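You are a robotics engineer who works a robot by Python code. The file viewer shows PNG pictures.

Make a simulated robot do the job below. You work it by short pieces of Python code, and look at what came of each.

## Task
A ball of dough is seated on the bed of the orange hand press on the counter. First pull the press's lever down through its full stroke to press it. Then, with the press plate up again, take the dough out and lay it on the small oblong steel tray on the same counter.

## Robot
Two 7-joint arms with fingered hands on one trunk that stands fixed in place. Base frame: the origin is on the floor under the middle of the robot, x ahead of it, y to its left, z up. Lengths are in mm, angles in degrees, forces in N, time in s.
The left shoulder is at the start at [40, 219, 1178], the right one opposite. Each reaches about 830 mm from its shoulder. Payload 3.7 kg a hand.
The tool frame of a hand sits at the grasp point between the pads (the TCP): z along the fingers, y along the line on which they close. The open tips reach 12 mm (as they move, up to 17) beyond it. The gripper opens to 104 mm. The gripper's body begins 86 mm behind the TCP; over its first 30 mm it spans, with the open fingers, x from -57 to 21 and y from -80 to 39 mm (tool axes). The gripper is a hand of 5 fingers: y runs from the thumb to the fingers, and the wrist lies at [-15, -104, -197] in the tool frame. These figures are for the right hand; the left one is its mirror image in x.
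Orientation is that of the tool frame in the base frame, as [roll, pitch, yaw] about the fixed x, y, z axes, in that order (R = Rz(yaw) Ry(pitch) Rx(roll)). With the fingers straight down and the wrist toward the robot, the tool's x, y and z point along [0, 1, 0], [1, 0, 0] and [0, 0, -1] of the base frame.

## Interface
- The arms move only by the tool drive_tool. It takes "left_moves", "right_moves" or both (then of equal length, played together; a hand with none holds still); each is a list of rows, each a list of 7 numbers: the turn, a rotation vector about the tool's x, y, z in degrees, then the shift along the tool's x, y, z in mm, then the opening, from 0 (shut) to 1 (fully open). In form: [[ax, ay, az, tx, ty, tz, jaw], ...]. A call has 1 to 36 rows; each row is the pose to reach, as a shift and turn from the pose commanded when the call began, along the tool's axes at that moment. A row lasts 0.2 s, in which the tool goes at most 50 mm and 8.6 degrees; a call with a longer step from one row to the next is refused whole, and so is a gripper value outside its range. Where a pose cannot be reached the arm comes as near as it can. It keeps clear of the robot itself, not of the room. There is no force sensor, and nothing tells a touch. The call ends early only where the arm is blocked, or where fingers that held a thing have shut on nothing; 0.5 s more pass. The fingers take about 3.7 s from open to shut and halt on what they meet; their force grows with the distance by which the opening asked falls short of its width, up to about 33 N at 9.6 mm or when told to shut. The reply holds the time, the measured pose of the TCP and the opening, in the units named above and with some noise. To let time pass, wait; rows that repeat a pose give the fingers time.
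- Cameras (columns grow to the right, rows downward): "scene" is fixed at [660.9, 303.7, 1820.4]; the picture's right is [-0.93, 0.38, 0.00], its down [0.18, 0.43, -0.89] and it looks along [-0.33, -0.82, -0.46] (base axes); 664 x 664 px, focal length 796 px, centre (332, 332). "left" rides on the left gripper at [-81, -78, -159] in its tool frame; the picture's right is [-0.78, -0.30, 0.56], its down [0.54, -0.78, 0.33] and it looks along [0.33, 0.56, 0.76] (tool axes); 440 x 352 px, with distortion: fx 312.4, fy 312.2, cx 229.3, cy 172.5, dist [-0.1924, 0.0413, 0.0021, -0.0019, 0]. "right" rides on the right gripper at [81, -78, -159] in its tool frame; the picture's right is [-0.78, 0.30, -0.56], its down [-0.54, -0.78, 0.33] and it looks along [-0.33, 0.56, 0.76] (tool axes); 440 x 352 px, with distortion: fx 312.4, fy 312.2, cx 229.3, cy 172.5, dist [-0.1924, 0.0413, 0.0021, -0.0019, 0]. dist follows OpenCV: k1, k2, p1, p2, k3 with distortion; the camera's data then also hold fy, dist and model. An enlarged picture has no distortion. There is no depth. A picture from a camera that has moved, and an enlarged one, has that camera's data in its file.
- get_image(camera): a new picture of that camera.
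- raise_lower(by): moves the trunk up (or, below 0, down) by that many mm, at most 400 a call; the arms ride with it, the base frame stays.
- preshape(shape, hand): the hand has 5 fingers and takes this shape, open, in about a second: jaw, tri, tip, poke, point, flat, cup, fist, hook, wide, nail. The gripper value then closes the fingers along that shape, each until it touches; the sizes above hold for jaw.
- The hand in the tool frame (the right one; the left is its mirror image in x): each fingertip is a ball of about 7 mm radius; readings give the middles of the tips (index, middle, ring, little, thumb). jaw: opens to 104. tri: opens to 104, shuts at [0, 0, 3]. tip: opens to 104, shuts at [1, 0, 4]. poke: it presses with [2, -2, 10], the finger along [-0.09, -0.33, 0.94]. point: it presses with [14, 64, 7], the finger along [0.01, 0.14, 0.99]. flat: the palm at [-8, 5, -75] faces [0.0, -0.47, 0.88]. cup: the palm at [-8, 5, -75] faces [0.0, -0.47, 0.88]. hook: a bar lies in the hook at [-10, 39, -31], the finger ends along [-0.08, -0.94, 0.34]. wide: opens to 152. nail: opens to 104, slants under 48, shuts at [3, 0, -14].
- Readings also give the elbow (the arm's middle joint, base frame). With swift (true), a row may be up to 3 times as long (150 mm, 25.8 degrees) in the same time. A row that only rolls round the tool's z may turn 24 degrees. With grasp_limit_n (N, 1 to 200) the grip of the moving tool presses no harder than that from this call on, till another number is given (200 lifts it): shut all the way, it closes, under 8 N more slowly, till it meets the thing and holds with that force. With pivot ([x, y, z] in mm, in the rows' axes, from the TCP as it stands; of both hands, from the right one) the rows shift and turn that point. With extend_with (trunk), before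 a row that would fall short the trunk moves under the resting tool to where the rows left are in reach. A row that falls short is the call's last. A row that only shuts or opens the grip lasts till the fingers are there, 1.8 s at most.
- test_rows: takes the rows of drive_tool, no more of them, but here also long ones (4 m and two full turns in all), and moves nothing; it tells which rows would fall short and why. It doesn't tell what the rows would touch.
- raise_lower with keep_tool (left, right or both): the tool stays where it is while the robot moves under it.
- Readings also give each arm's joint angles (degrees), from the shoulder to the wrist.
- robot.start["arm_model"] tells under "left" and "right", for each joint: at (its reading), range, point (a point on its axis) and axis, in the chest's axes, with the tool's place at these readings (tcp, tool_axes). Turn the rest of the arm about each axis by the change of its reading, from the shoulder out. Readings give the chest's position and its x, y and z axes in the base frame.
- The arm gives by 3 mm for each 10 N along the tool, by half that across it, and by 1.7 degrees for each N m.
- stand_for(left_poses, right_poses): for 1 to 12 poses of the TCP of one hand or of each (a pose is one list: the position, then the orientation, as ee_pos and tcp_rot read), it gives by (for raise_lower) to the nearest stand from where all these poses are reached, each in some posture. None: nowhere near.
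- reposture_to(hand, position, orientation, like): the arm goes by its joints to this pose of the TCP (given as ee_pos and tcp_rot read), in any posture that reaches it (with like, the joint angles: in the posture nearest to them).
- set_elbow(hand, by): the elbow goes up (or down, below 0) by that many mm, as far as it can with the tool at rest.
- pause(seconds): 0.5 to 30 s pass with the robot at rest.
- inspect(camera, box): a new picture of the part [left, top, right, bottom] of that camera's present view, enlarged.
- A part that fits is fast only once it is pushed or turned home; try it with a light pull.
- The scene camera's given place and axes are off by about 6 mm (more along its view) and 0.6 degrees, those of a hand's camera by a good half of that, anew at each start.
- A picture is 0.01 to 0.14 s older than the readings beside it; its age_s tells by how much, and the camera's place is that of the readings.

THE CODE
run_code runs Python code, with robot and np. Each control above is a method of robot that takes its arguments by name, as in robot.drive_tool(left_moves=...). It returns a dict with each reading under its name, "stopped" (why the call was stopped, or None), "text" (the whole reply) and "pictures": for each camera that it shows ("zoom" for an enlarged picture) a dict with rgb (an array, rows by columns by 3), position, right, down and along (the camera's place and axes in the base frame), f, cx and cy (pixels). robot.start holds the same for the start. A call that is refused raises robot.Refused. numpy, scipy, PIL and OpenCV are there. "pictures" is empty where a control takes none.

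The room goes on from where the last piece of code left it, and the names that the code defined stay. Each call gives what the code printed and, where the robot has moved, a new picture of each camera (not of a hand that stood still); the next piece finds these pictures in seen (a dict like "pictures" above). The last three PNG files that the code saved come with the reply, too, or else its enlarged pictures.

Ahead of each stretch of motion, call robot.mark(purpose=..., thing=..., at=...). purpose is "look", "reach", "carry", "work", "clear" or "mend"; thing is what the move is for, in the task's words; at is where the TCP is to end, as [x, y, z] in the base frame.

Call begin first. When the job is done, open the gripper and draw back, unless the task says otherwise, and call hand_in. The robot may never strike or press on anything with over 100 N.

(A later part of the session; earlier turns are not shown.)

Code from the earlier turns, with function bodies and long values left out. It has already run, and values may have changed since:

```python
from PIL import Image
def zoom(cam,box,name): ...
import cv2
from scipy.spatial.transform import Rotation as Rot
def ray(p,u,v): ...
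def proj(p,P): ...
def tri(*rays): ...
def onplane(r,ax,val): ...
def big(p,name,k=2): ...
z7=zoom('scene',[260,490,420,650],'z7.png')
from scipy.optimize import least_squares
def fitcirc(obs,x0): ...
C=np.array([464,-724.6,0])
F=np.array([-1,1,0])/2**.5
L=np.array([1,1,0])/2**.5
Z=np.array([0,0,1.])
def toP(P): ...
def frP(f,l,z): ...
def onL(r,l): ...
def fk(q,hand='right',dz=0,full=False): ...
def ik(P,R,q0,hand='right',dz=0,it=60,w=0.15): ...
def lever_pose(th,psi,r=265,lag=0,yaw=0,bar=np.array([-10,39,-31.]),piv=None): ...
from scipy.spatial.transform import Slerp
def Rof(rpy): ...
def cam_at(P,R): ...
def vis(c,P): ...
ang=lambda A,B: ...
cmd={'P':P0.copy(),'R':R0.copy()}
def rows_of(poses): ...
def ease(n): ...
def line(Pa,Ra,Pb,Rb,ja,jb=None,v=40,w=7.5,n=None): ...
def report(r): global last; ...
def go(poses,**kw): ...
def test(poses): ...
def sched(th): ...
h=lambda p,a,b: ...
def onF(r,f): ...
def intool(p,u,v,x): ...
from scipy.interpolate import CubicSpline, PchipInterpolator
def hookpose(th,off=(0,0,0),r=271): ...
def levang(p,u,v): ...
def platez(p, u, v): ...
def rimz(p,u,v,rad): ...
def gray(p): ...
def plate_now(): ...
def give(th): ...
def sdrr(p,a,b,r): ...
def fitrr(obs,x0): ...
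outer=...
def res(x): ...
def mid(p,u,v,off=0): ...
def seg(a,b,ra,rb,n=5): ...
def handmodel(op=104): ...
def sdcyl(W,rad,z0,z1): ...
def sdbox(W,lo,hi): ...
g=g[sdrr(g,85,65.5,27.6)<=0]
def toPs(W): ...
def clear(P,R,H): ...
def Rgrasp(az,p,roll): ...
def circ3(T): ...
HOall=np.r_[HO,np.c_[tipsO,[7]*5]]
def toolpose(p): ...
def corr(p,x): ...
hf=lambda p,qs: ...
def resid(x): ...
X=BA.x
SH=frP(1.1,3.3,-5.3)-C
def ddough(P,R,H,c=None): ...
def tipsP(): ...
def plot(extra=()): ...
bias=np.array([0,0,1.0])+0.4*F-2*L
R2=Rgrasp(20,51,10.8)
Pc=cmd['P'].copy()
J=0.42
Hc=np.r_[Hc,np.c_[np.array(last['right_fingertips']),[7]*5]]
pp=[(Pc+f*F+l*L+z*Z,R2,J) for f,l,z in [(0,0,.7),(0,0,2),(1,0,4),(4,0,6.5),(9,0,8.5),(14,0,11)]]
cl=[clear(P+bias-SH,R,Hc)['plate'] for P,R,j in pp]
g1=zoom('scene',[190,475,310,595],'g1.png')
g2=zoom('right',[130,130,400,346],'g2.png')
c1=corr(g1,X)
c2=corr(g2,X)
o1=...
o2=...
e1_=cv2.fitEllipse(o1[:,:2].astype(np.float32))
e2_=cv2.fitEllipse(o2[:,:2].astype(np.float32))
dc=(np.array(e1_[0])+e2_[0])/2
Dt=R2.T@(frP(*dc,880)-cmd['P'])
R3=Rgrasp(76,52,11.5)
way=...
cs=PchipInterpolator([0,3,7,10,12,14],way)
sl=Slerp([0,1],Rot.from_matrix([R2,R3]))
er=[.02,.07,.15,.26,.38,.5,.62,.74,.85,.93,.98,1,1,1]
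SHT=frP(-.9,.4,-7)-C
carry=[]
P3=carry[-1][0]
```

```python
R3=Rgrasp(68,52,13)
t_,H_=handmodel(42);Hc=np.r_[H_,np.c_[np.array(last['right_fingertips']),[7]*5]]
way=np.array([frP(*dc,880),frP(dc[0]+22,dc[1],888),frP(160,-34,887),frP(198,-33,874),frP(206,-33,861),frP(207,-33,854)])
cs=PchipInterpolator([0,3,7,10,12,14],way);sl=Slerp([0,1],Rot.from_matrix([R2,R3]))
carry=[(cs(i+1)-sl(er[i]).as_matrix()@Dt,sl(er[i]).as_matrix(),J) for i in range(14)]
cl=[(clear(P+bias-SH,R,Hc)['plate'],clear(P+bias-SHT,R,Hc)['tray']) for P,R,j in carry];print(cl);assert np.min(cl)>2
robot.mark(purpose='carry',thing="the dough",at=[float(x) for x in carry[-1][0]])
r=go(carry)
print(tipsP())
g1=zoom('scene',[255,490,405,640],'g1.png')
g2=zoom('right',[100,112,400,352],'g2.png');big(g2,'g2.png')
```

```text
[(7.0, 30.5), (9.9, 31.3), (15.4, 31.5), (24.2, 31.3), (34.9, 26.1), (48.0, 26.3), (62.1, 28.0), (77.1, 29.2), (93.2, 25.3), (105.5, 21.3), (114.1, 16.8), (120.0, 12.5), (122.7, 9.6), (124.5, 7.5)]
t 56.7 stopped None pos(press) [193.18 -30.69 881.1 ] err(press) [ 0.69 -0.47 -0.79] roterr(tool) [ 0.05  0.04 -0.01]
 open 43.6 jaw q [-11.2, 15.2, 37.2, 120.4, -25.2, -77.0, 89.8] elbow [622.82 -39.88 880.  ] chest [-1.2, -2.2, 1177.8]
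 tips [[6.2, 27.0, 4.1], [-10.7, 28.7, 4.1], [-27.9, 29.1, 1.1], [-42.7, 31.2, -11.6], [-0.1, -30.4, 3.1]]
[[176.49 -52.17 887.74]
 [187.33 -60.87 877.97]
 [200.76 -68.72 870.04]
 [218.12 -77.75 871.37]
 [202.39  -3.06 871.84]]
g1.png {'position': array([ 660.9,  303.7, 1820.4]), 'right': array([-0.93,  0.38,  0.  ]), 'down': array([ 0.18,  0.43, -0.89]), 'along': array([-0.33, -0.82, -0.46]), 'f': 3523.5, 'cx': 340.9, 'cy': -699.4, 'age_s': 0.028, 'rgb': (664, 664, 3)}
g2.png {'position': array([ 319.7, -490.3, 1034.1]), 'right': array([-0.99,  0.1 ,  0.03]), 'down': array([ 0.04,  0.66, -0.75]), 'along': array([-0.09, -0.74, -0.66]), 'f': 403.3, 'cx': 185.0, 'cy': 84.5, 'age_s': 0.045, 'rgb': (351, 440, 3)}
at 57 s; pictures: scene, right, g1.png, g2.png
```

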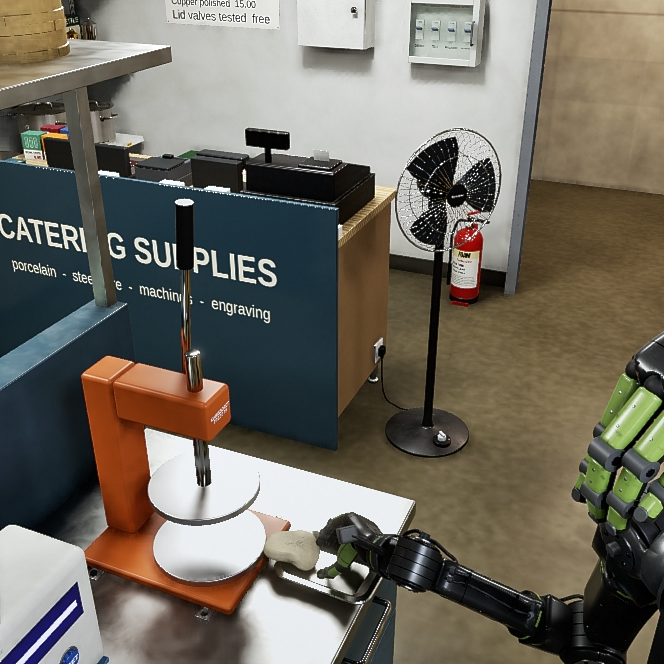

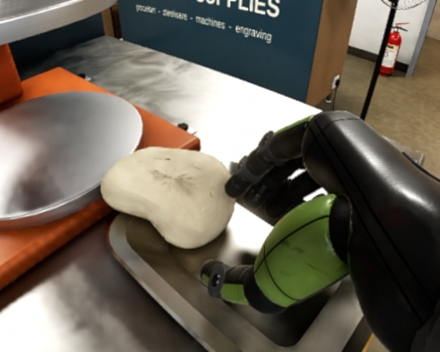

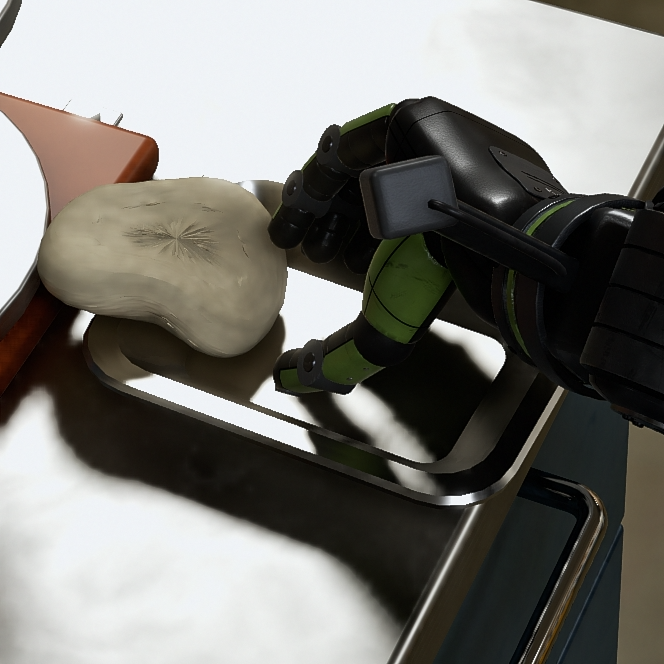

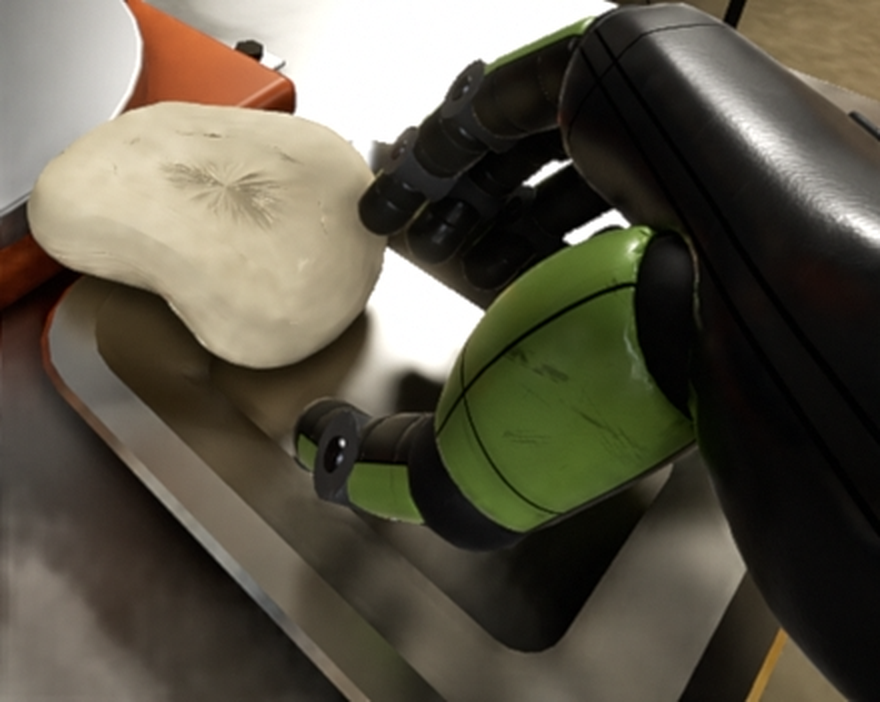

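```python
k1=zoom('scene',[250,510,340,600],'k1.png')
k2=zoom('right',[85,125,255,261],'k2.png');big(k2,'k2.png')
c1=corr(g1,X);c2=corr(g2,X)
P,e=tri(ray(c1,178,240),ray(c2,225/2,183/2));print(toP(P),e)
tr_obs=[(c1,*q) for q in [(83,345),(110,385),(250,440),(400,497),(450,503),(500,482),(540,415)]]+[(c2,a/2,b/2) for a,b in[(45,340),(62,295),(70,400),(170,510),(280,630),(345,698),(690,680),(740,585)]]
print(fitrr(tr_obs+[(corr(p,X),u,v) for p,u,v in outer if p is z7],[208,-40,871,85,65,27,.05]))
```

```text
k1.png {'position': array([ 660.9,  303.7, 1820.4]), 'right': array([-0.93,  0.38,  0.  ]), 'down': array([ 0.18,  0.43, -0.89]), 'along': array([-0.33, -0.82, -0.46]), 'f': 5872.6, 'cx': 605.0, 'cy': -1313.2, 'age_s': 0.028, 'rgb': (664, 664, 3)}
k2.png {'position': array([ 319.7, -490.3, 1034.1]), 'right': array([-0.99,  0.1 ,  0.03]), 'down': array([ 0.04,  0.66, -0.75]), 'along': array([-0.09, -0.74, -0.66]), 'f': 763.5, 'cx': 374.3, 'cy': 122.0, 'age_s': 0.045, 'rgb': (351, 440, 3)}
[143.74 -31.18 892.49] [0.5, 0.5]
(array([206.07, -41.33, 867.79,  83.61,  68.49,  27.15,   0.06]), array([-0.3, -0.4,  0.3,  0.6,  0.8,  1.9,  1.4,  0.9,  1. ,  1.4,  1.3,
        1.2,  0.8, -4.8, -5.1, -1.5, -1.4, -2.2, -2.9, -0.5,  2.3,  2.6,
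        2.3, -0.3, -0.1,  0.6, -0.1]))
at 57 s; pictures: k1.png, k2.png
```

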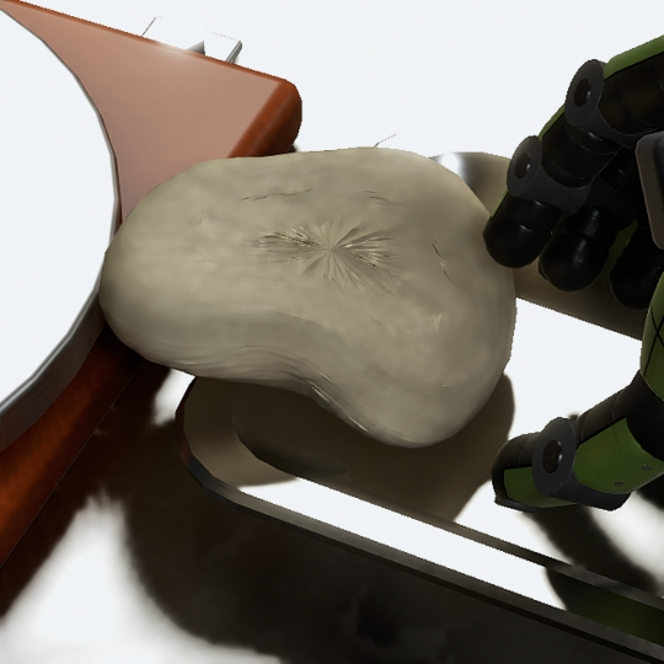

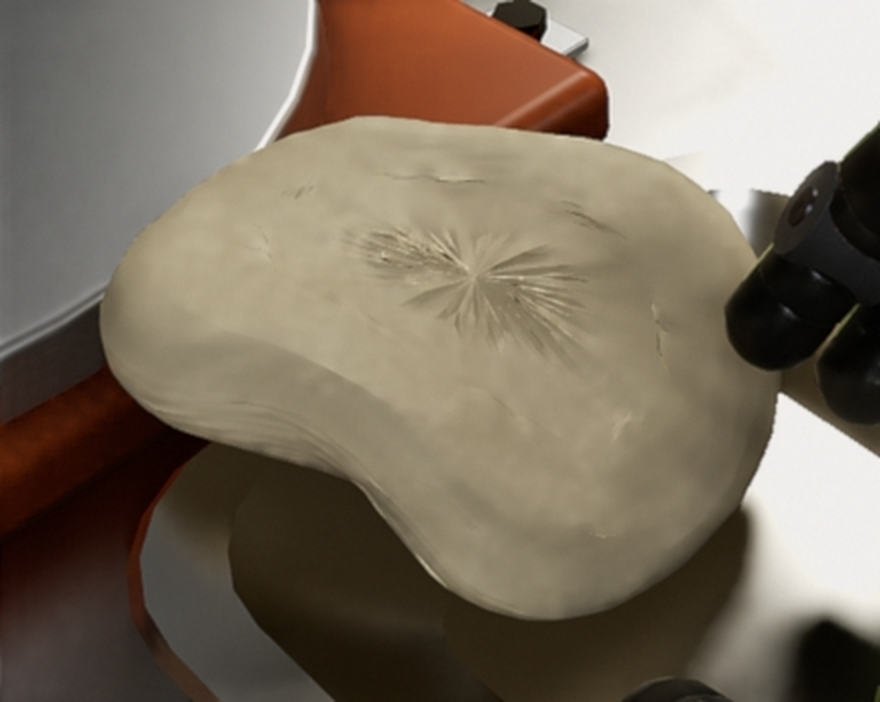

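```python
def fittray(obs):
    def res(x):
        out=[]
        for p,u,v in obs:
            w=toP(onplane(ray(p,u,v),2,x[2]))[:2]-x[:2];c,s=np.cos(x[3]),np.sin(x[3])
            out.append(sdrr(np.array([c*w[0]+s*w[1],-s*w[0]+c*w[1]]),85,65.5,27.6))
        return out
    r=least_squares(res,[207,-40,870,.05]);return r.x,r.fun.round(1)
print(fittray(tr_obs));print(fittray([(corr(p,X),u,v) for p,u,v in outer]))
z7b=zoom('scene',[260,490,420,650],'z7b.png')
Image.fromarray((z7['rgb']*.5+z7b['rgb']*.5).astype(np.uint8)).save('z7b.png')
c1=corr(k1,X);c2=corr(k2,X)
for a,b in [((331,250),(474,277)),((439,260),(659,330)),((378,198),(585,215)),((197,220),(262,243)),((436,321),(622,425)),((298,192),(440,178)),((425,378),(600,536))]:
    P,e=tri(ray(c1,*a),ray(c2,b[0]/2,b[1]/2));print(toP(P),e)
def onsurf(r):
    z=880
    for i in range(10):
        p=toP(onplane(r,2,z));z=np.interp(p[0],[90,130,150,190],[886,883,880,868])
    return p
s1=[(100,290),(110,330),(150,362),(200,378),(290,392),(340,418),(380,441),(420,447),(460,430),(500,380),(516,310),(485,210),(450,170),(390,148),(300,153),(210,160),(160,185),(120,228)]
s2=[(100,315),(115,380),(170,425),(250,450),(350,480),(400,540),(460,597),(550,620),(640,597),(730,520),(778,410),(745,245),(680,170),(590,140),(470,125),(360,117),(260,150),(170,210),(120,262)]
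o1=np.array([onsurf(ray(c1,*q)) for q in s1]);o2=np.array([onsurf(ray(c2,a/2,b/2)) for a,b in s2])
TX=fittray(tr_obs)[0]
def plot(extra=()):
    im=np.full((700,1000,3),255,np.uint8);px=lambda p:(int((p[0]-60)*4),int((50-p[1])*4))
    cv2.circle(im,px((1.1,3.3)),94*4,(150,150,150),1)
    c,s=np.cos(TX[3]),np.sin(TX[3])
    for a,b,rr in[(85,65.5,27.6),(74.5,55,21),(54,34.5,11)]:
        for p in g[np.abs(sdrr(g,a,b,rr)+.4)<.6]: cv2.circle(im,px((TX[0]+c*p[0]-s*p[1],TX[1]+s*p[0]+c*p[1])),1,(150,150,150),-1)
    for p in o1: cv2.circle(im,px(p),4,(255,0,0),-1)
    for p in o2: cv2.circle(im,px(p),4,(0,0,255),-1)
    for p in tipsP(): cv2.circle(im,px(p),28,(0,160,0),1)
    for p in extra: cv2.circle(im,px(p),28,(0,0,0),2)
    for v in range(80,300,20): cv2.putText(im,str(v),px((v,45)),0,.4,(0,0,0))
    for v in range(-120,41,20): cv2.putText(im,str(v),px((62,v)),0,.4,(0,0,0))
    Image.fromarray(im).save('plan.png')
plot()
```

```text
(array([203.29, -39.22, 865.21,   0.06]), array([-3.2, -2.1, -1.2, -0.9, -0. ,  2. ,  1.8,  0.3, -0.4,  1.6,  1.6,
        1.4,  1. , -3.3, -3.6]))
(array([208.24, -38.61, 870.25,   0.05]), array([-0.4,  0.6,  0.2, -0.2,  0. , -0.4, -0.2,  0.3,  0.3, -0.8,  0.3,
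       -0.1, -0.4, -0. ,  0.5,  0.1,  0.3,  0.2,  0.1, -0.3,  0.1,  0.5,
        0. ,  0.5]))
z7b.png {'position': array([ 660.9,  303.7, 1820.4]), 'right': array([-0.93,  0.38,  0.  ]), 'down': array([ 0.18,  0.43, -0.89]), 'along': array([-0.33, -0.82, -0.46]), 'f': 3303.3, 'cx': 298.8, 'cy': -655.7, 'age_s': 0.028, 'rgb': (664, 664, 3)}
[142.86 -31.91 891.26] [0.3, 0.3]
[161.93 -48.05 881.47] [0.2, 0.2]
[145.75 -50.57 891.96] [0.2, 0.2]
[117.04 -18.15 896.97] [4.4, 4.4]
[167.4  -34.36 877.17] [0.3, 0.3]
[132.82 -36.24 900.8 ] [0.5, 0.5]
[169.97 -25.54 866.79] [2.3, 2.3]
at 57 s; pictures: z7b.png, plan.png
```

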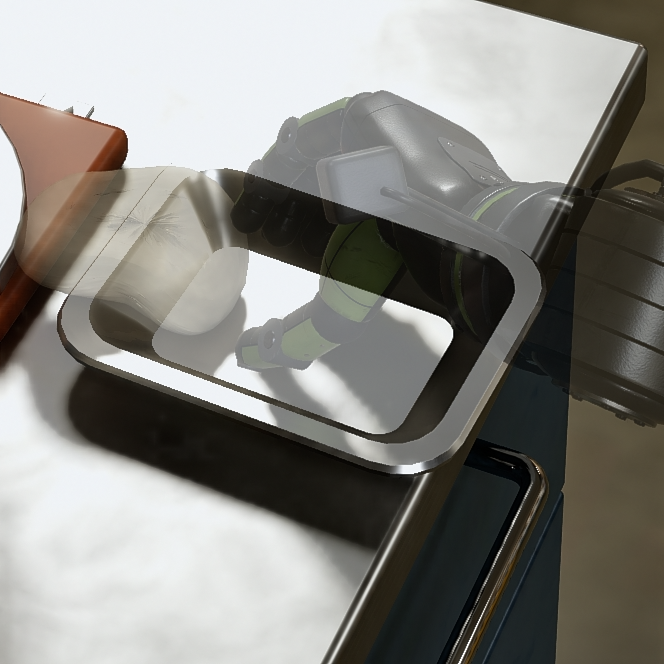

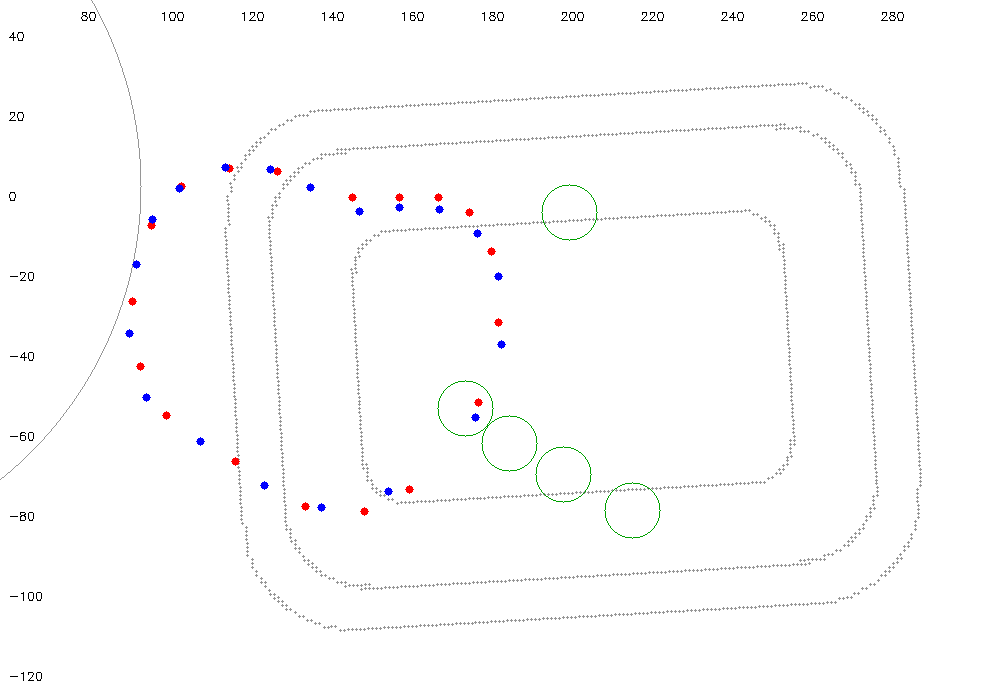

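```python
TX=np.array([207.8,-39,870.3,.05]);SHT=frP(-.6,.8,-7.5)-C
R4=Rgrasp(72,60,7.5)
def hm(op):
    t_,H_=handmodel(op)
    if op<80: t_[3,2]=-12;t_[:3,2]=[4.3,4,.6];t_[4,2]=3.5
    return t_,np.r_[H_,np.c_[t_,[7]*5]]
t_,_=hm(60);T=t_@R4.T
P4=frP(139,-35,880)-(T[4]+T[1]*.35+T[2]*.65)/2;P4[2]=877-T[2,2]
bias=np.array(last['right_ee_pos'])-cmd['P'];bias[2]=0;print(toP(bias+C),toP(P4))
for op,dz in [(96,4),(85,3),(75,2),(60,0),(45,0),(36,0)]:
    t_,H_=hm(op);print(op,clear(P4+dz*Z-SHT,R4,H_)['tray'],clear(P4+dz*Z-SH,R4,H_),toPs(t_@R4.T+P4+dz*Z).round().tolist())
Pa=cmd['P']+bias;sl=Slerp([0,1],Rot.from_matrix([cmd['R'],R4]))
pp=[]
for s,z,j in [(0,886,.47),(0,892,.525),(.01,897,.58),(.03,901,.635),(.06,903,.69),(.1,904,.745),(.16,904,.8),(.24,904,.855),(.35,903,.92),(.5,902,.92),(.68,900,.92),(.85,897,.92),(.96,893,.92),(1,P4[2]+4,.92)]:
    P=Pa+(P4-Pa)*s;P[2]=z;pp.append((P,sl(s).as_matrix(),j))
    t_,H_=hm(104*j);print(clear(P-SHT,pp[-1][1],H_)['tray'],toPs(t_@pp[-1][1].T+P)[[0,1,2,4]].round().tolist())
plot(np.r_[toPs(hm(96)[0]@R4.T+P4),toPs(hm(40)[0]@R4.T+P4)])
```

```text
[ 0.69 -0.47  0.  ] [131.54 -31.5  886.5 ]
96 3.7 {'plate': 69.5, 'bed': 38.2, 'base': 18.8, 'col': 219.8, 'head': 117.0, 'lever': 221.7, 'tray': 1.5} [[108.0, -81.0, 898.0], [121.0, -87.0, 889.0], [137.0, -93.0, 884.0], [159.0, -97.0, 892.0], [147.0, 21.0, 882.0]]
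85 3.4 {'plate': 69.9, 'bed': 35.8, 'base': 18.7, 'col': 220.5, 'head': 117.3, 'lever': 222.0, 'tray': 1.2} [[110.0, -76.0, 896.0], [123.0, -82.0, 887.0], [139.0, -88.0, 882.0], [160.0, -92.0, 890.0], [146.0, 16.0, 881.0]]
75 1.8 {'plate': 70.3, 'bed': 32.9, 'base': 17.9, 'col': 220.5, 'head': 117.6, 'lever': 222.3, 'tray': -0.4} [[111.0, -71.0, 894.0], [124.0, -77.0, 886.0], [140.0, -83.0, 880.0], [159.0, -88.0, 883.0], [143.0, 11.0, 880.0]]
60 0.8 {'plate': 71.2, 'bed': 30.2, 'base': 15.8, 'col': 221.8, 'head': 118.3, 'lever': 222.9, 'tray': -2.3} [[113.0, -64.0, 891.0], [127.0, -70.0, 883.0], [142.0, -76.0, 877.0], [161.0, -81.0, 880.0], [141.0, 4.0, 879.0]]
45 2.2 {'plate': 71.1, 'bed': 28.5, 'base': 16.0, 'col': 223.3, 'head': 118.3, 'lever': 222.9, 'tray': -0.0} [[115.0, -57.0, 890.0], [129.0, -63.0, 882.0], [145.0, -69.0, 876.0], [163.0, -75.0, 879.0], [139.0, -3.0, 880.0]]
36 2.9 {'plate': 71.1, 'bed': 27.7, 'base': 16.2, 'col': 224.3, 'head': 118.3, 'lever': 222.9, 'tray': 0.6} [[117.0, -53.0, 889.0], [130.0, -58.0, 881.0], [146.0, -65.0, 875.0], [164.0, -71.0, 879.0], [138.0, -7.0, 880.0]]
7.6 [[175.0, -56.0, 893.0], [186.0, -63.0, 884.0], [200.0, -71.0, 876.0], [203.0, -2.0, 876.0]]
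10.5 [[174.0, -58.0, 900.0], [185.0, -66.0, 890.0], [199.0, -74.0, 883.0], [204.0, 1.0, 882.0]]
12.5 [[172.0, -61.0, 906.0], [184.0, -69.0, 896.0], [197.0, -77.0, 888.0], [204.0, 3.0, 886.0]]
13.9 [[170.0, -64.0, 910.0], [182.0, -71.0, 900.0], [195.0, -79.0, 893.0], [204.0, 6.0, 889.0]]
14.2 [[167.0, -66.0, 913.0], [179.0, -74.0, 903.0], [193.0, -82.0, 895.0], [203.0, 9.0, 891.0]]
14.0 [[164.0, -69.0, 914.0], [175.0, -76.0, 904.0], [189.0, -84.0, 897.0], [201.0, 11.0, 891.0]]
14.4 [[160.0, -72.0, 915.0], [171.0, -79.0, 905.0], [185.0, -87.0, 898.0], [200.0, 14.0, 892.0]]
14.1 [[154.0, -75.0, 916.0], [165.0, -82.0, 905.0], [180.0, -90.0, 898.0], [195.0, 17.0, 892.0]]
13.0 [[146.0, -78.0, 915.0], [158.0, -85.0, 904.0], [173.0, -93.0, 898.0], [190.0, 20.0, 891.0]]
12.7 [[138.0, -79.0, 913.0], [149.0, -86.0, 903.0], [164.0, -93.0, 896.0], [180.0, 20.0, 891.0]]
11.6 [[127.0, -80.0, 910.0], [139.0, -86.0, 900.0], [155.0, -93.0, 894.0], [168.0, 20.0, 890.0]]
9.5 [[117.0, -80.0, 906.0], [130.0, -86.0, 896.0], [145.0, -93.0, 891.0], [157.0, 20.0, 887.0]]
6.0 [[111.0, -81.0, 901.0], [124.0, -86.0, 892.0], [139.0, -93.0, 886.0], [150.0, 21.0, 884.0]]
3.7 [[108.0, -81.0, 898.0], [121.0, -87.0, 889.0], [137.0, -93.0, 884.0], [147.0, 21.0, 882.0]]
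at 57 s; pictures: plan.png
```

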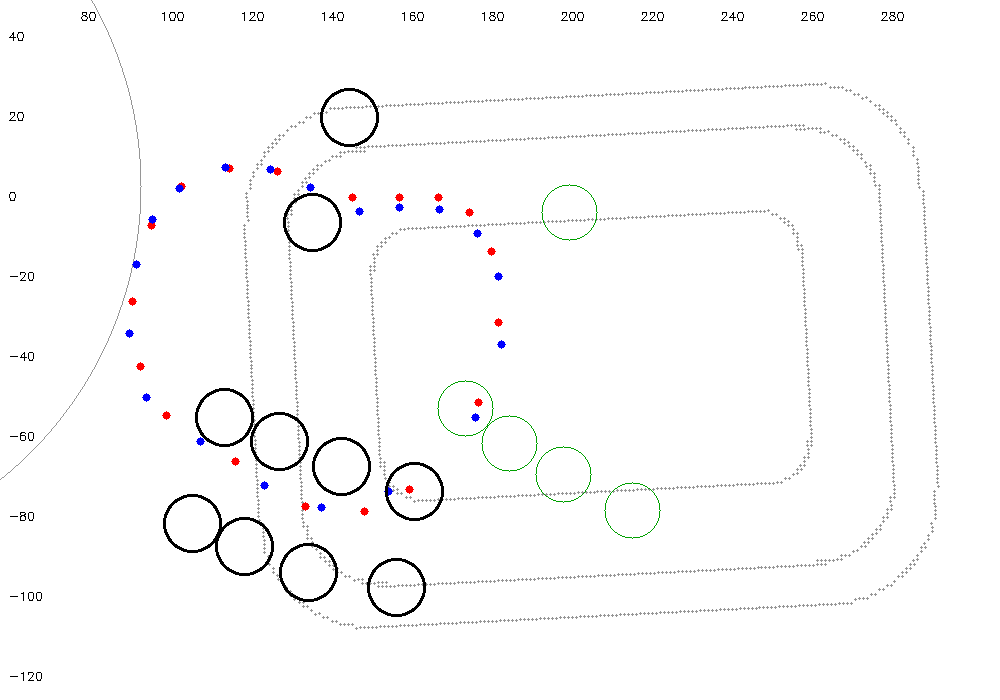

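```python
robot.mark(purpose='mend',thing="the dough",at=[float(x) for x in P4])
pp[-1]=(P4+Z*3,R4,.92)
r=go([(P-bias,R,j) for P,R,j in pp],grasp_limit_n=10)
print(tipsP())
g1=zoom('scene',[230,480,360,610],'g1.png')
g2=zoom('right',[100,112,400,352],'g2.png');big(g2,'g2.png')
```

```text
t 60.0 stopped None pos(press) [131.45 -33.73 890.3 ] err(press) [ 0.6 -2.7  0.8] roterr(tool) [ 0.04  0.21 -0.14]
 open 95.0 jaw q [4.9, 24.9, 35.4, 105.0, -22.5, -88.4, 84.7] elbow [528.28 -14.07 898.9 ] chest [-0.7, -2.4, 1178.3]
 tips [[5.4, 55.2, 5.0], [-10.7, 54.9, 4.0], [-27.9, 54.8, 0.2], [-42.0, 51.2, -15.7], [0.3, -56.8, 3.7]]
[[107.52 -83.7  895.95]
 [121.03 -88.8  888.74]
 [136.78 -94.6  883.41]
 [157.34 -96.66 889.53]
 [146.84  20.06 879.83]]
g1.png {'position': array([ 660.9,  303.7, 1820.4]), 'right': array([-0.93,  0.38,  0.  ]), 'down': array([ 0.18,  0.43, -0.89]), 'along': array([-0.33, -0.82, -0.46]), 'f': 4065.6, 'cx': 521.0, 'cy': -755.9, 'age_s': 0.035, 'rgb': (664, 664, 3)}
g2.png {'position': array([ 384.4, -558.4, 1055.8]), 'right': array([-0.98,  0.18,  0.13]), 'down': array([ 0.05,  0.75, -0.65]), 'along': array([-0.22, -0.63, -0.75]), 'f': 403.3, 'cx': 185.0, 'cy': 84.5, 'age_s': 0.018, 'rgb': (351, 440, 3)}
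at 60 s; pictures: scene, right, g1.png, g2.png
```

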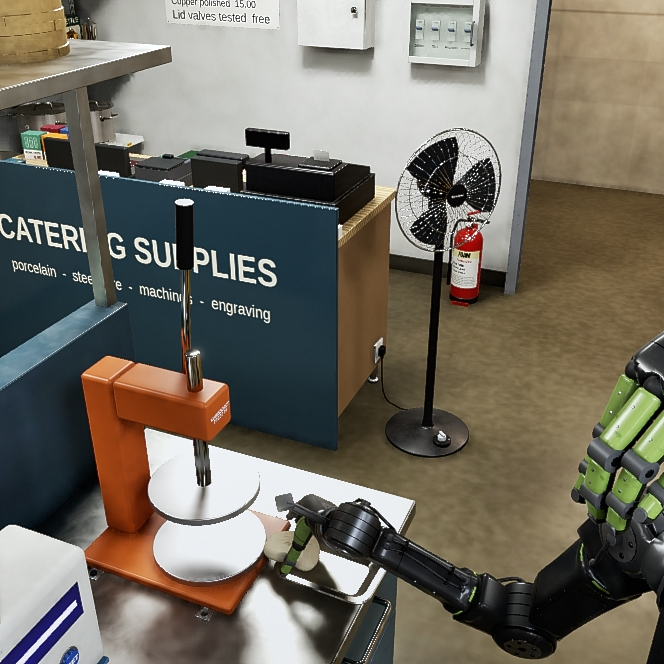

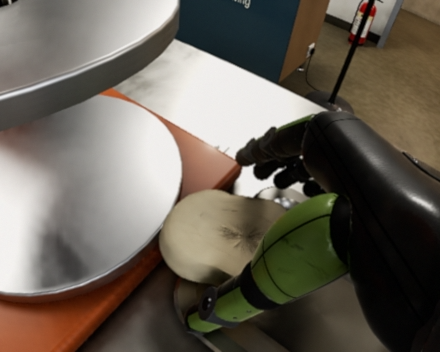

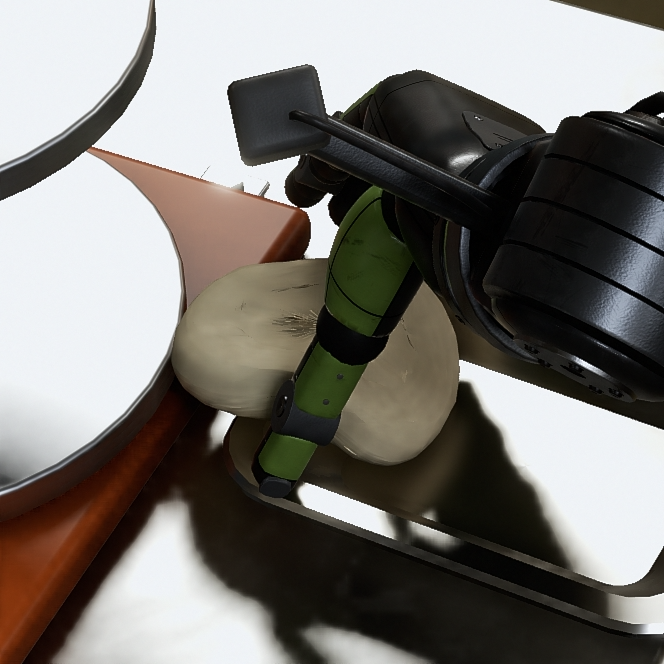

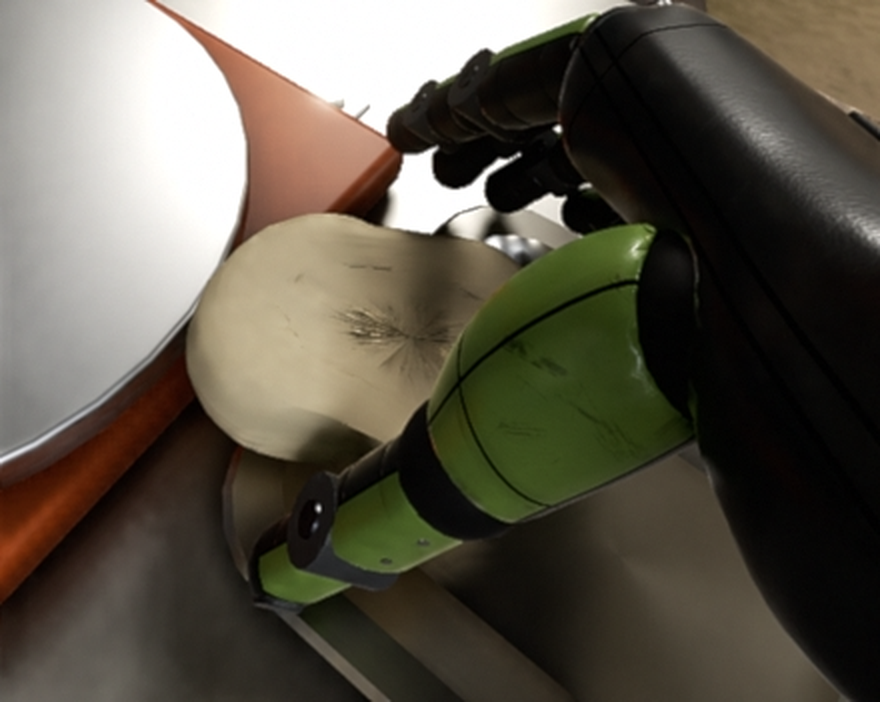

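```python
Pc=cmd['P'].copy();J=0.35
Pq=Pc+L*4-Z*3
r=go([(Pc+L*1.5,R4,.86),(Pc+L*3-Z*.7,R4,.8),(Pc+L*4-Z*1.8,R4,.745),(Pq,R4,.69),(Pq,R4,J),(Pq,R4,J)],grasp_limit_n=8)
print(tipsP())
g1=zoom('scene',[230,480,360,610],'g1.png')
g2=zoom('right',[100,112,400,352],'g2.png');big(g2,'g2.png')
```

```text
t 62.3 stopped None pos(press) [132.16 -28.78 887.2 ] err(press) [ 1.31 -1.75  0.7 ] roterr(tool) [-0.01  0.12 -0.24]
 open 48.9 jaw q [5.1, 24.4, 34.8, 104.7, -23.2, -88.1, 85.2] elbow [528.35 -11.74 895.5 ] chest [-0.7, -2.4, 1178.3]
 tips [[5.5, 30.8, 3.6], [-11.2, 32.7, 2.8], [-28.6, 32.3, -0.2], [-43.5, 32.0, -11.8], [1.5, -29.3, 3.0]]
[[116.37 -55.77 890.94]
 [129.57 -63.17 883.57]
 [145.17 -68.74 877.45]
 [163.14 -73.98 879.95]
 [138.49  -0.55 881.48]]
g1.png {'position': array([ 660.9,  303.7, 1820.4]), 'right': array([-0.93,  0.38,  0.  ]), 'down': array([ 0.18,  0.43, -0.89]), 'along': array([-0.33, -0.82, -0.46]), 'f': 4065.6, 'cx': 521.0, 'cy': -755.9, 'age_s': 0.032, 'rgb': (664, 664, 3)}
g2.png {'position': array([ 387.5, -556.3, 1052.1]), 'right': array([-0.98,  0.18,  0.13]), 'down': array([ 0.05,  0.75, -0.65]), 'along': array([-0.21, -0.63, -0.75]), 'f': 403.3, 'cx': 185.0, 'cy': 84.5, 'age_s': 0.017, 'rgb': (351, 440, 3)}
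at 63 s; pictures: scene, right, g1.png, g2.png
```

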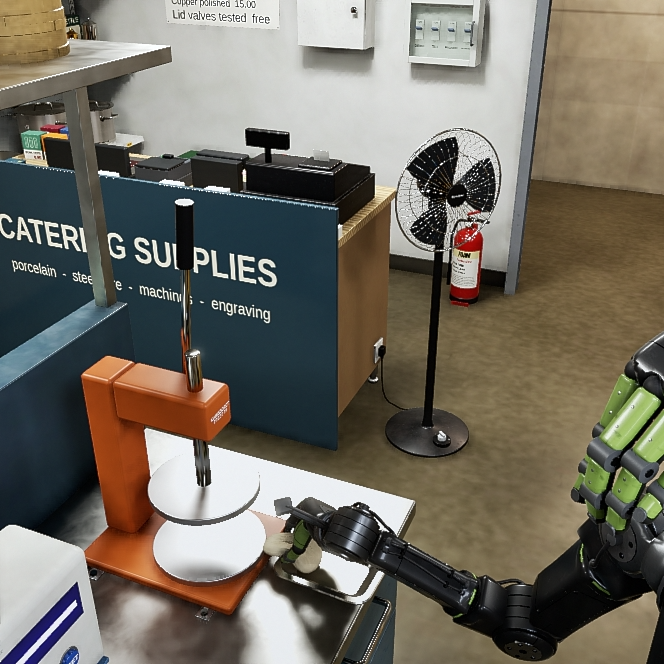

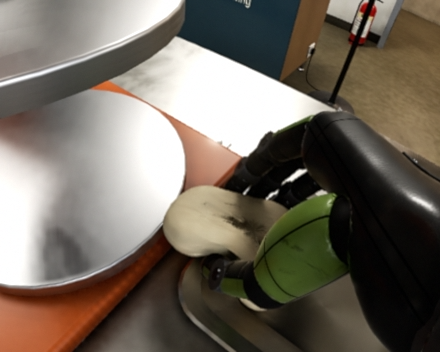

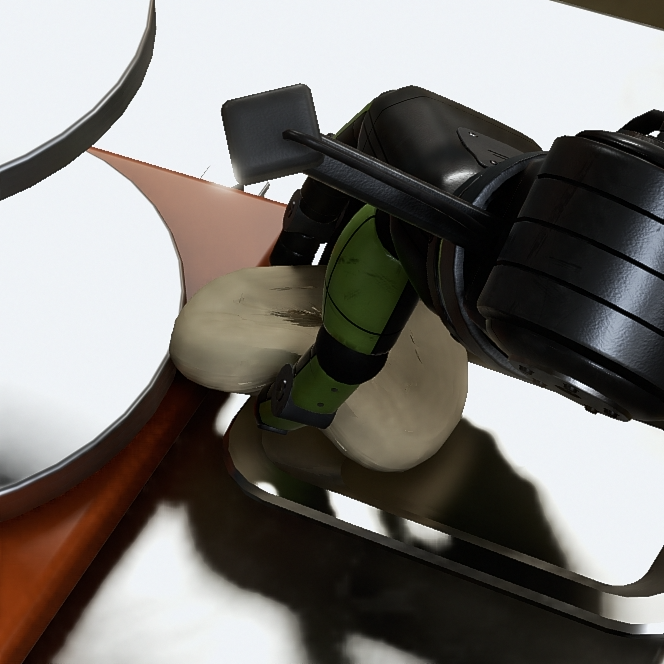

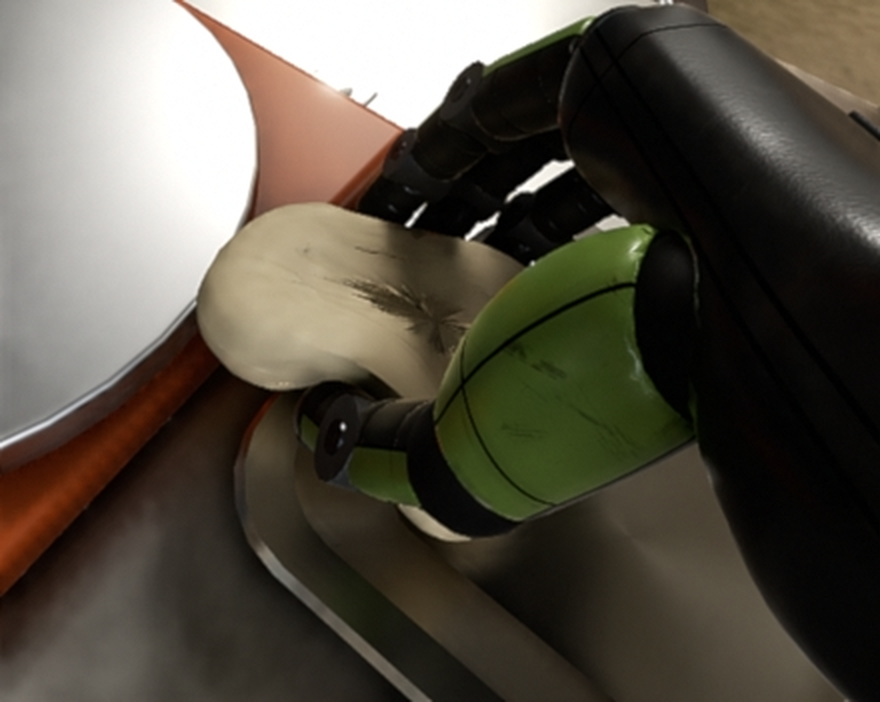

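```python
G0=frP(140,-33,880);Gt=R4.T@(G0-cmd['P'])
R5=Rgrasp(74,69,5);sl=Slerp([0,1],Rot.from_matrix([R4,R5]))
bias=np.array(last['right_ee_pos'])-cmd['P']
pp=[]
for f,l,z,s in [(140,-33,883,0),(142,-33,889,.1),(150,-33.5,894,.3),(167,-34.5,895,.55),(187,-36,893,.8),(203,-37,888,.95),(209,-37,880,1),(209,-37,872,1),(208,-37,867,1)]:
    R=sl(s).as_matrix();pp.append((frP(f,l,z)-R@Gt,R,J))
cl=[clear(P+bias-SHT,R,hm(42)[1])['tray'] for P,R,j in pp];print(cl);assert min(cl)>2
robot.mark(purpose='carry',thing="the dough",at=[float(x) for x in pp[-1][0]])
r=go(pp)
print(tipsP())
g1=zoom('scene',[255,490,405,640],'g1.png')
g2=zoom('right',[100,112,400,352],'g2.png');big(g2,'g2.png')
```

```text
[5.9, 12.0, 18.5, 22.9, 22.8, 20.5, 15.1, 9.5, 5.9]
t 64.8 stopped None pos(press) [199.9  -32.74 872.3 ] err(press) [ 2.27 -1.23  0.41] roterr(tool) [ 0.02 -0.   -0.17]
 open 33.9 jaw q [1.3, 21.2, 35.9, 113.6, -23.8, -101.3, 80.4] elbow [551.54 -12.59 884.8 ] chest [-1.0, -2.0, 1178.2]
 tips [[4.8, 23.4, 4.0], [-10.7, 25.1, 5.4], [-27.7, 20.6, 1.9], [-42.5, 20.8, -11.6], [0.6, -27.0, 4.9]]
[[187.68 -53.65 872.35]
 [200.46 -59.75 865.67]
 [218.08 -60.45 862.46]
 [236.12 -65.22 869.76]
 [205.06  -6.63 865.58]]
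g1.png {'position': array([ 660.9,  303.7, 1820.4]), 'right': array([-0.93,  0.38,  0.  ]), 'down': array([ 0.18,  0.43, -0.89]), 'along': array([-0.33, -0.82, -0.46]), 'f': 3523.5, 'cx': 340.9, 'cy': -699.4, 'age_s': 0.023, 'rgb': (664, 664, 3)}
g2.png {'position': array([ 362.7, -534.1, 1041.5]), 'right': array([-0.94,  0.21,  0.27]), 'down': array([ 0.02,  0.82, -0.57]), 'along': array([-0.34, -0.53, -0.78]), 'f': 403.3, 'cx': 185.0, 'cy': 84.5, 'age_s': 0.04, 'rgb': (351, 440, 3)}
at 65 s; pictures: scene, right, g1.png, g2.png
```

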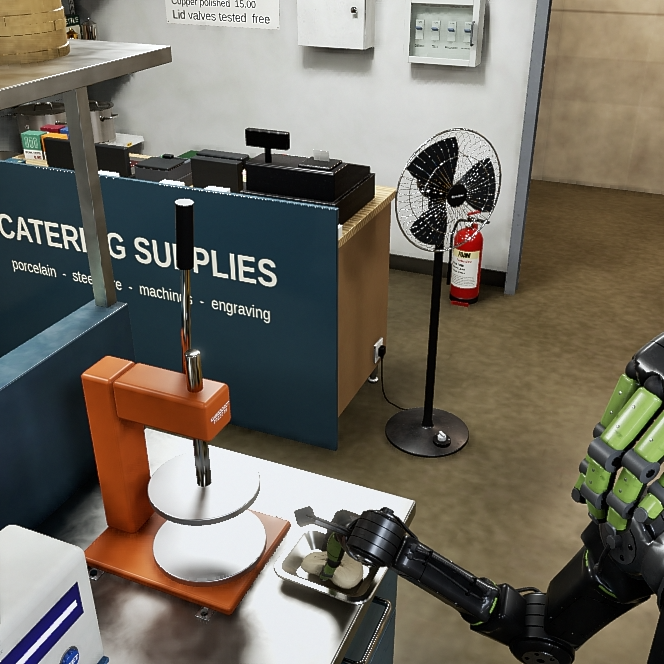

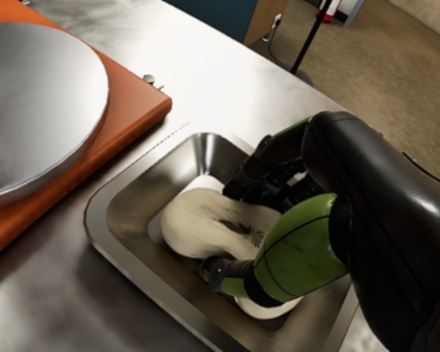

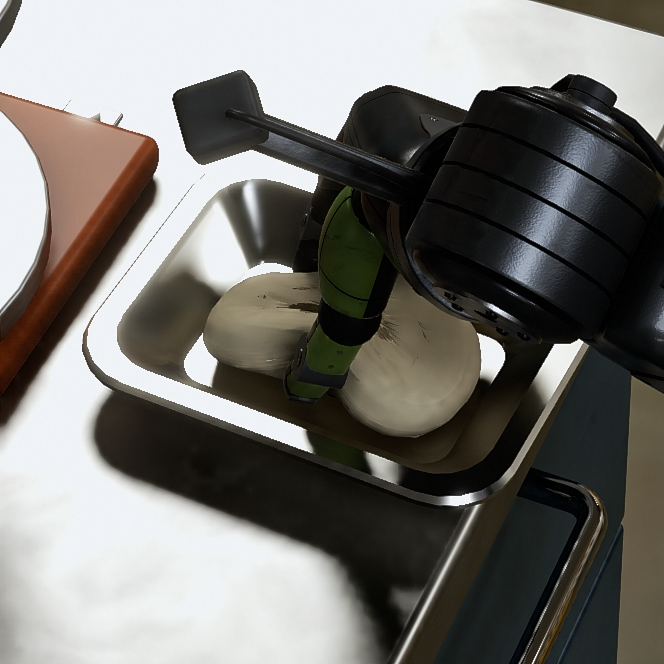

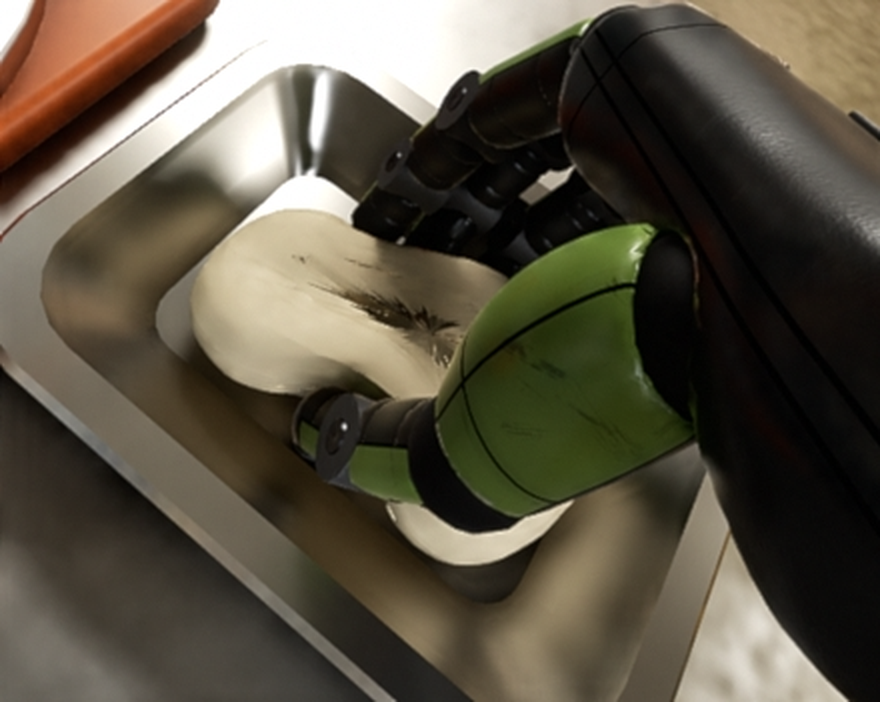

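```python
Pc=cmd['P'].copy();bias=np.array(last['right_ee_pos'])-Pc
pp=[(Pc+L*l+Z*z+F*f,R5,j) for f,l,z,j in [(0,-.5,0,.405),(0,-1,0,.46),(0,-2,.5,.515),(0,-3,1.5,.57),(0,-3.5,3.5,.625),(0,-3.5,6.5,.68),(0,-3.5,10,.735),(0,-3.5,15,.79),(0,-3.5,24,.845),(1,-5,42,.9),(5,-10,68,.955),(12,-20,98,1),(22,-35,128,1),(32,-50,152,1),(40,-62,168,1),(44,-68,175,1)]]
cl=[clear(P+bias-SHT,R,hm(104*j)[1])['tray'] for P,R,j in pp];print(cl);assert min(cl)>.5
print(clear(pp[-1][0]-SH,R5,HOall))
R6=Rgrasp(55,55,5);sl=Slerp([0,1],Rot.from_matrix([R5,R6]))
pp=pp[:9]+[(P,sl(s).as_matrix(),j) for (P,R,j),s in zip(pp[9:],[.08,.25,.45,.66,.84,.95,1])]
assert min(min(clear(P-SH,R,HOall).values()) for P,R,j in pp[9:])>10
print(ik(pp[-1][0],R6,last['right_joint angles']))
robot.mark(purpose='clear',thing="the dough",at=[float(x) for x in pp[-1][0]])
r=go(pp)
g1=zoom('scene',[260,490,420,650],'g1.png')
Image.fromarray((z7['rgb']*.5+g1['rgb']*.5).astype(np.uint8)).save('ov.png')
```

```text
[5.7, 4.0, 2.0, 0.2, -0.5, -0.1, 0.5, 4.1, 12.4, 29.9, 55.8, 86.3, 118.6, 143.4, 157.7, 164.0]
Traceback (most recent call last):
  File "code56", line 4, in <module>
    cl=[clear(P+bias-SHT,R,hm(104*j)[1])['tray'] for P,R,j in pp];print(cl);assert min(cl)>.5
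                                                                                   ^^^^^^^^^^
AssertionError
at 65 s; pictures: none, as the robot has not moved
```

```python
pp=[(Pc+L*l+Z*z+F*f,R5,j) for f,l,z,j in [(0,-.3,0,.405),(0,-.6,0.3,.46),(0,-1,1.5,.515),(0,-1.5,3.5,.57),(0,-2,6,.625),(0,-2,9,.68),(0,-2,12.5,.735),(0,-2,17,.79),(0,-2.5,26,.845),(1,-5,43,.9),(5,-10,68,.955),(12,-20,98,1),(22,-35,128,1),(32,-50,152,1),(40,-62,168,1),(44,-68,175,1)]]
cl=[clear(P+bias-SHT,R,hm(104*j)[1])['tray'] for P,R,j in pp];print(cl);assert min(cl)>1.5
R6=Rgrasp(55,55,5);sl=Slerp([0,1],Rot.from_matrix([R5,R6]))
pp=pp[:9]+[(P,sl(s).as_matrix(),j) for (P,R,j),s in zip(pp[9:],[.08,.25,.45,.66,.84,.95,1])]
assert min(min(clear(P-SH,R,HOall).values()) for P,R,j in pp[9:])>10
k=ik(pp[-1][0],R6,last['right_joint angles']);print(k);assert k[1]<1
robot.mark(purpose='clear',thing="the dough",at=[float(x) for x in pp[-1][0]])
r=go(pp)
g1=zoom('scene',[260,490,420,650],'g1.png')
Image.fromarray((z7['rgb']*.5+g1['rgb']*.5).astype(np.uint8)).save('ov.png')
```

```text
[5.6, 3.9, 2.9, 2.6, 2.3, 2.6, 2.9, 6.2, 14.2, 30.9, 55.8, 86.3, 118.6, 143.4, 157.7, 164.0]
(array([ -26.56,   38.58,   74.64,  133.45,   28.02, -100.36,   76.19]), np.float64(4.2537719614005497e-13), np.float64(0.0), np.float64(10.553999579295976))
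t 69.8 stopped None pos(press) [ 242.4  -101.54 1046.6 ] err(press) [ 0.77 -2.03 -0.29] roterr(tool) [-0.06  0.04  0.08]
 open 98.8 jaw q [1.0, 31.7, 71.4, 133.8, 13.1, -109.8, 51.8] elbow [520.5  -62.58 916.4 ] chest [-1.2, -2.6, 1178.0]
 tips [[6.3, 57.7, 3.2], [-12.3, 59.4, 3.7], [-28.3, 60.3, -0.3], [-43.4, 57.4, -19.1], [0.7, -58.4, 1.5]]
g1.png {'position': array([ 660.9,  303.7, 1820.4]), 'right': array([-0.93,  0.38,  0.  ]), 'down': array([ 0.18,  0.43, -0.89]), 'along': array([-0.33, -0.82, -0.46]), 'f': 3303.3, 'cx': 298.8, 'cy': -655.7, 'age_s': 0.021, 'rgb': (664, 664, 3)}
at 70 s; pictures: scene, right, g1.png, ov.png
```

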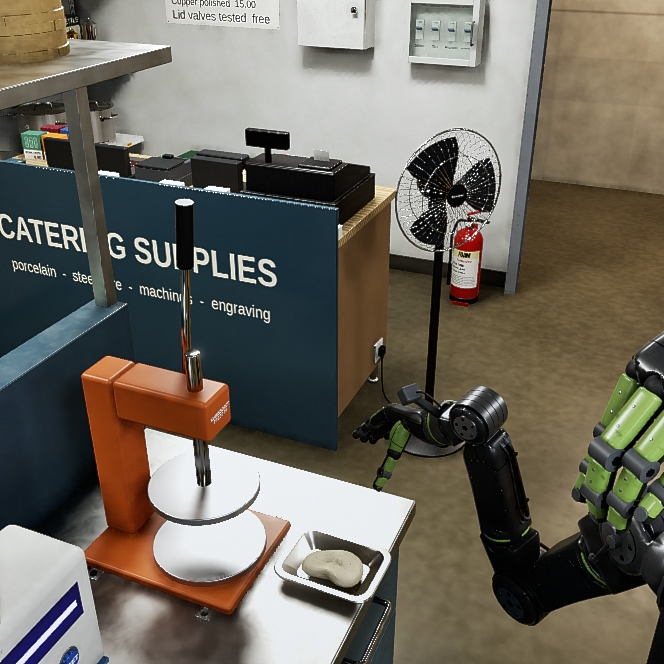

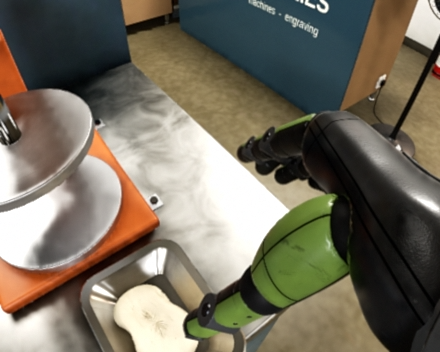

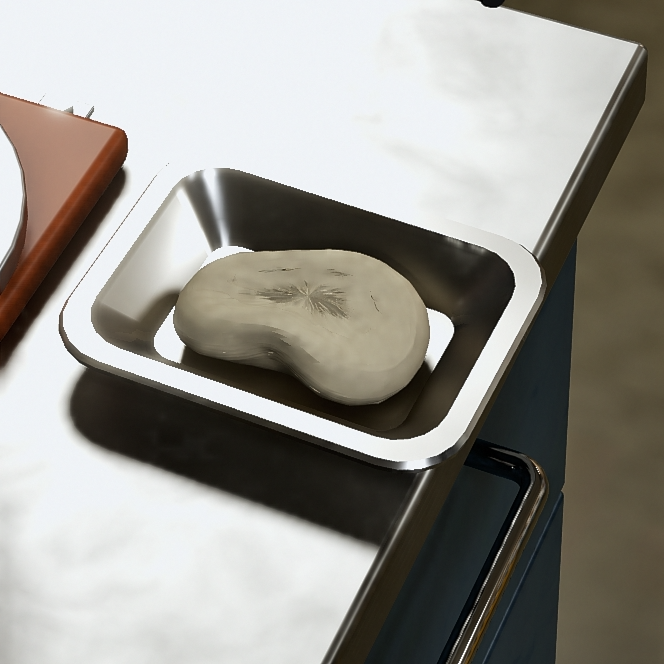

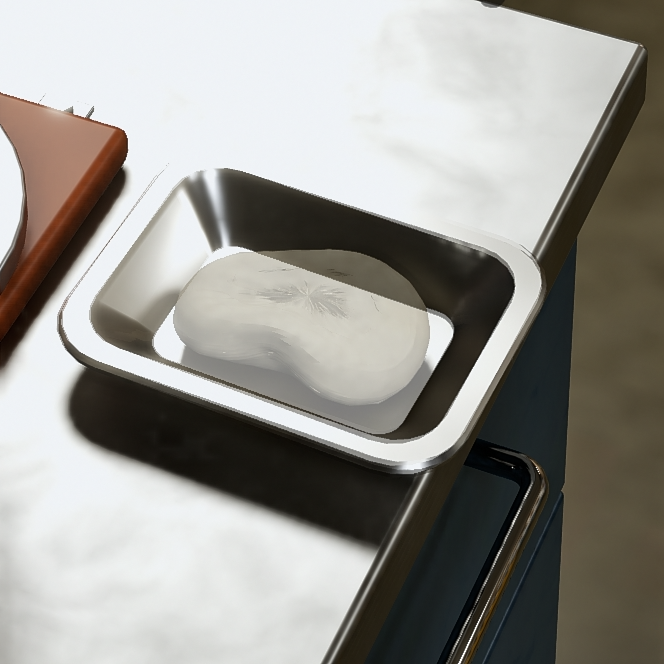

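```python
k2=zoom('right',[75,232,225,352],'k2.png');big(k2,'k2.png')
c1=corr(g1,X)
print(toP(tri(ray(c1,307,298),ray(corr(seen['right'],X),159,321))[0]))
print(toP(onplane(ray(c1,174,312),2,862)),toP(onplane(ray(c1,430,335),2,862)))
```

```text
k2.png {'position': array([ 213.3, -528.2, 1215.2]), 'right': array([-0.99, -0.12,  0.04]), 'down': array([-0.12,  0.76, -0.64]), 'along': array([ 0.05, -0.64, -0.77]), 'f': 771.1, 'cx': 439.3, 'cy': -148.0, 'age_s': 0.038, 'rgb': (351, 440, 3)}
[211.53 -37.93 871.98]
[160.62 -19.97 862.  ] [258.64 -47.99 862.  ]
at 70 s; pictures: k2.png
```

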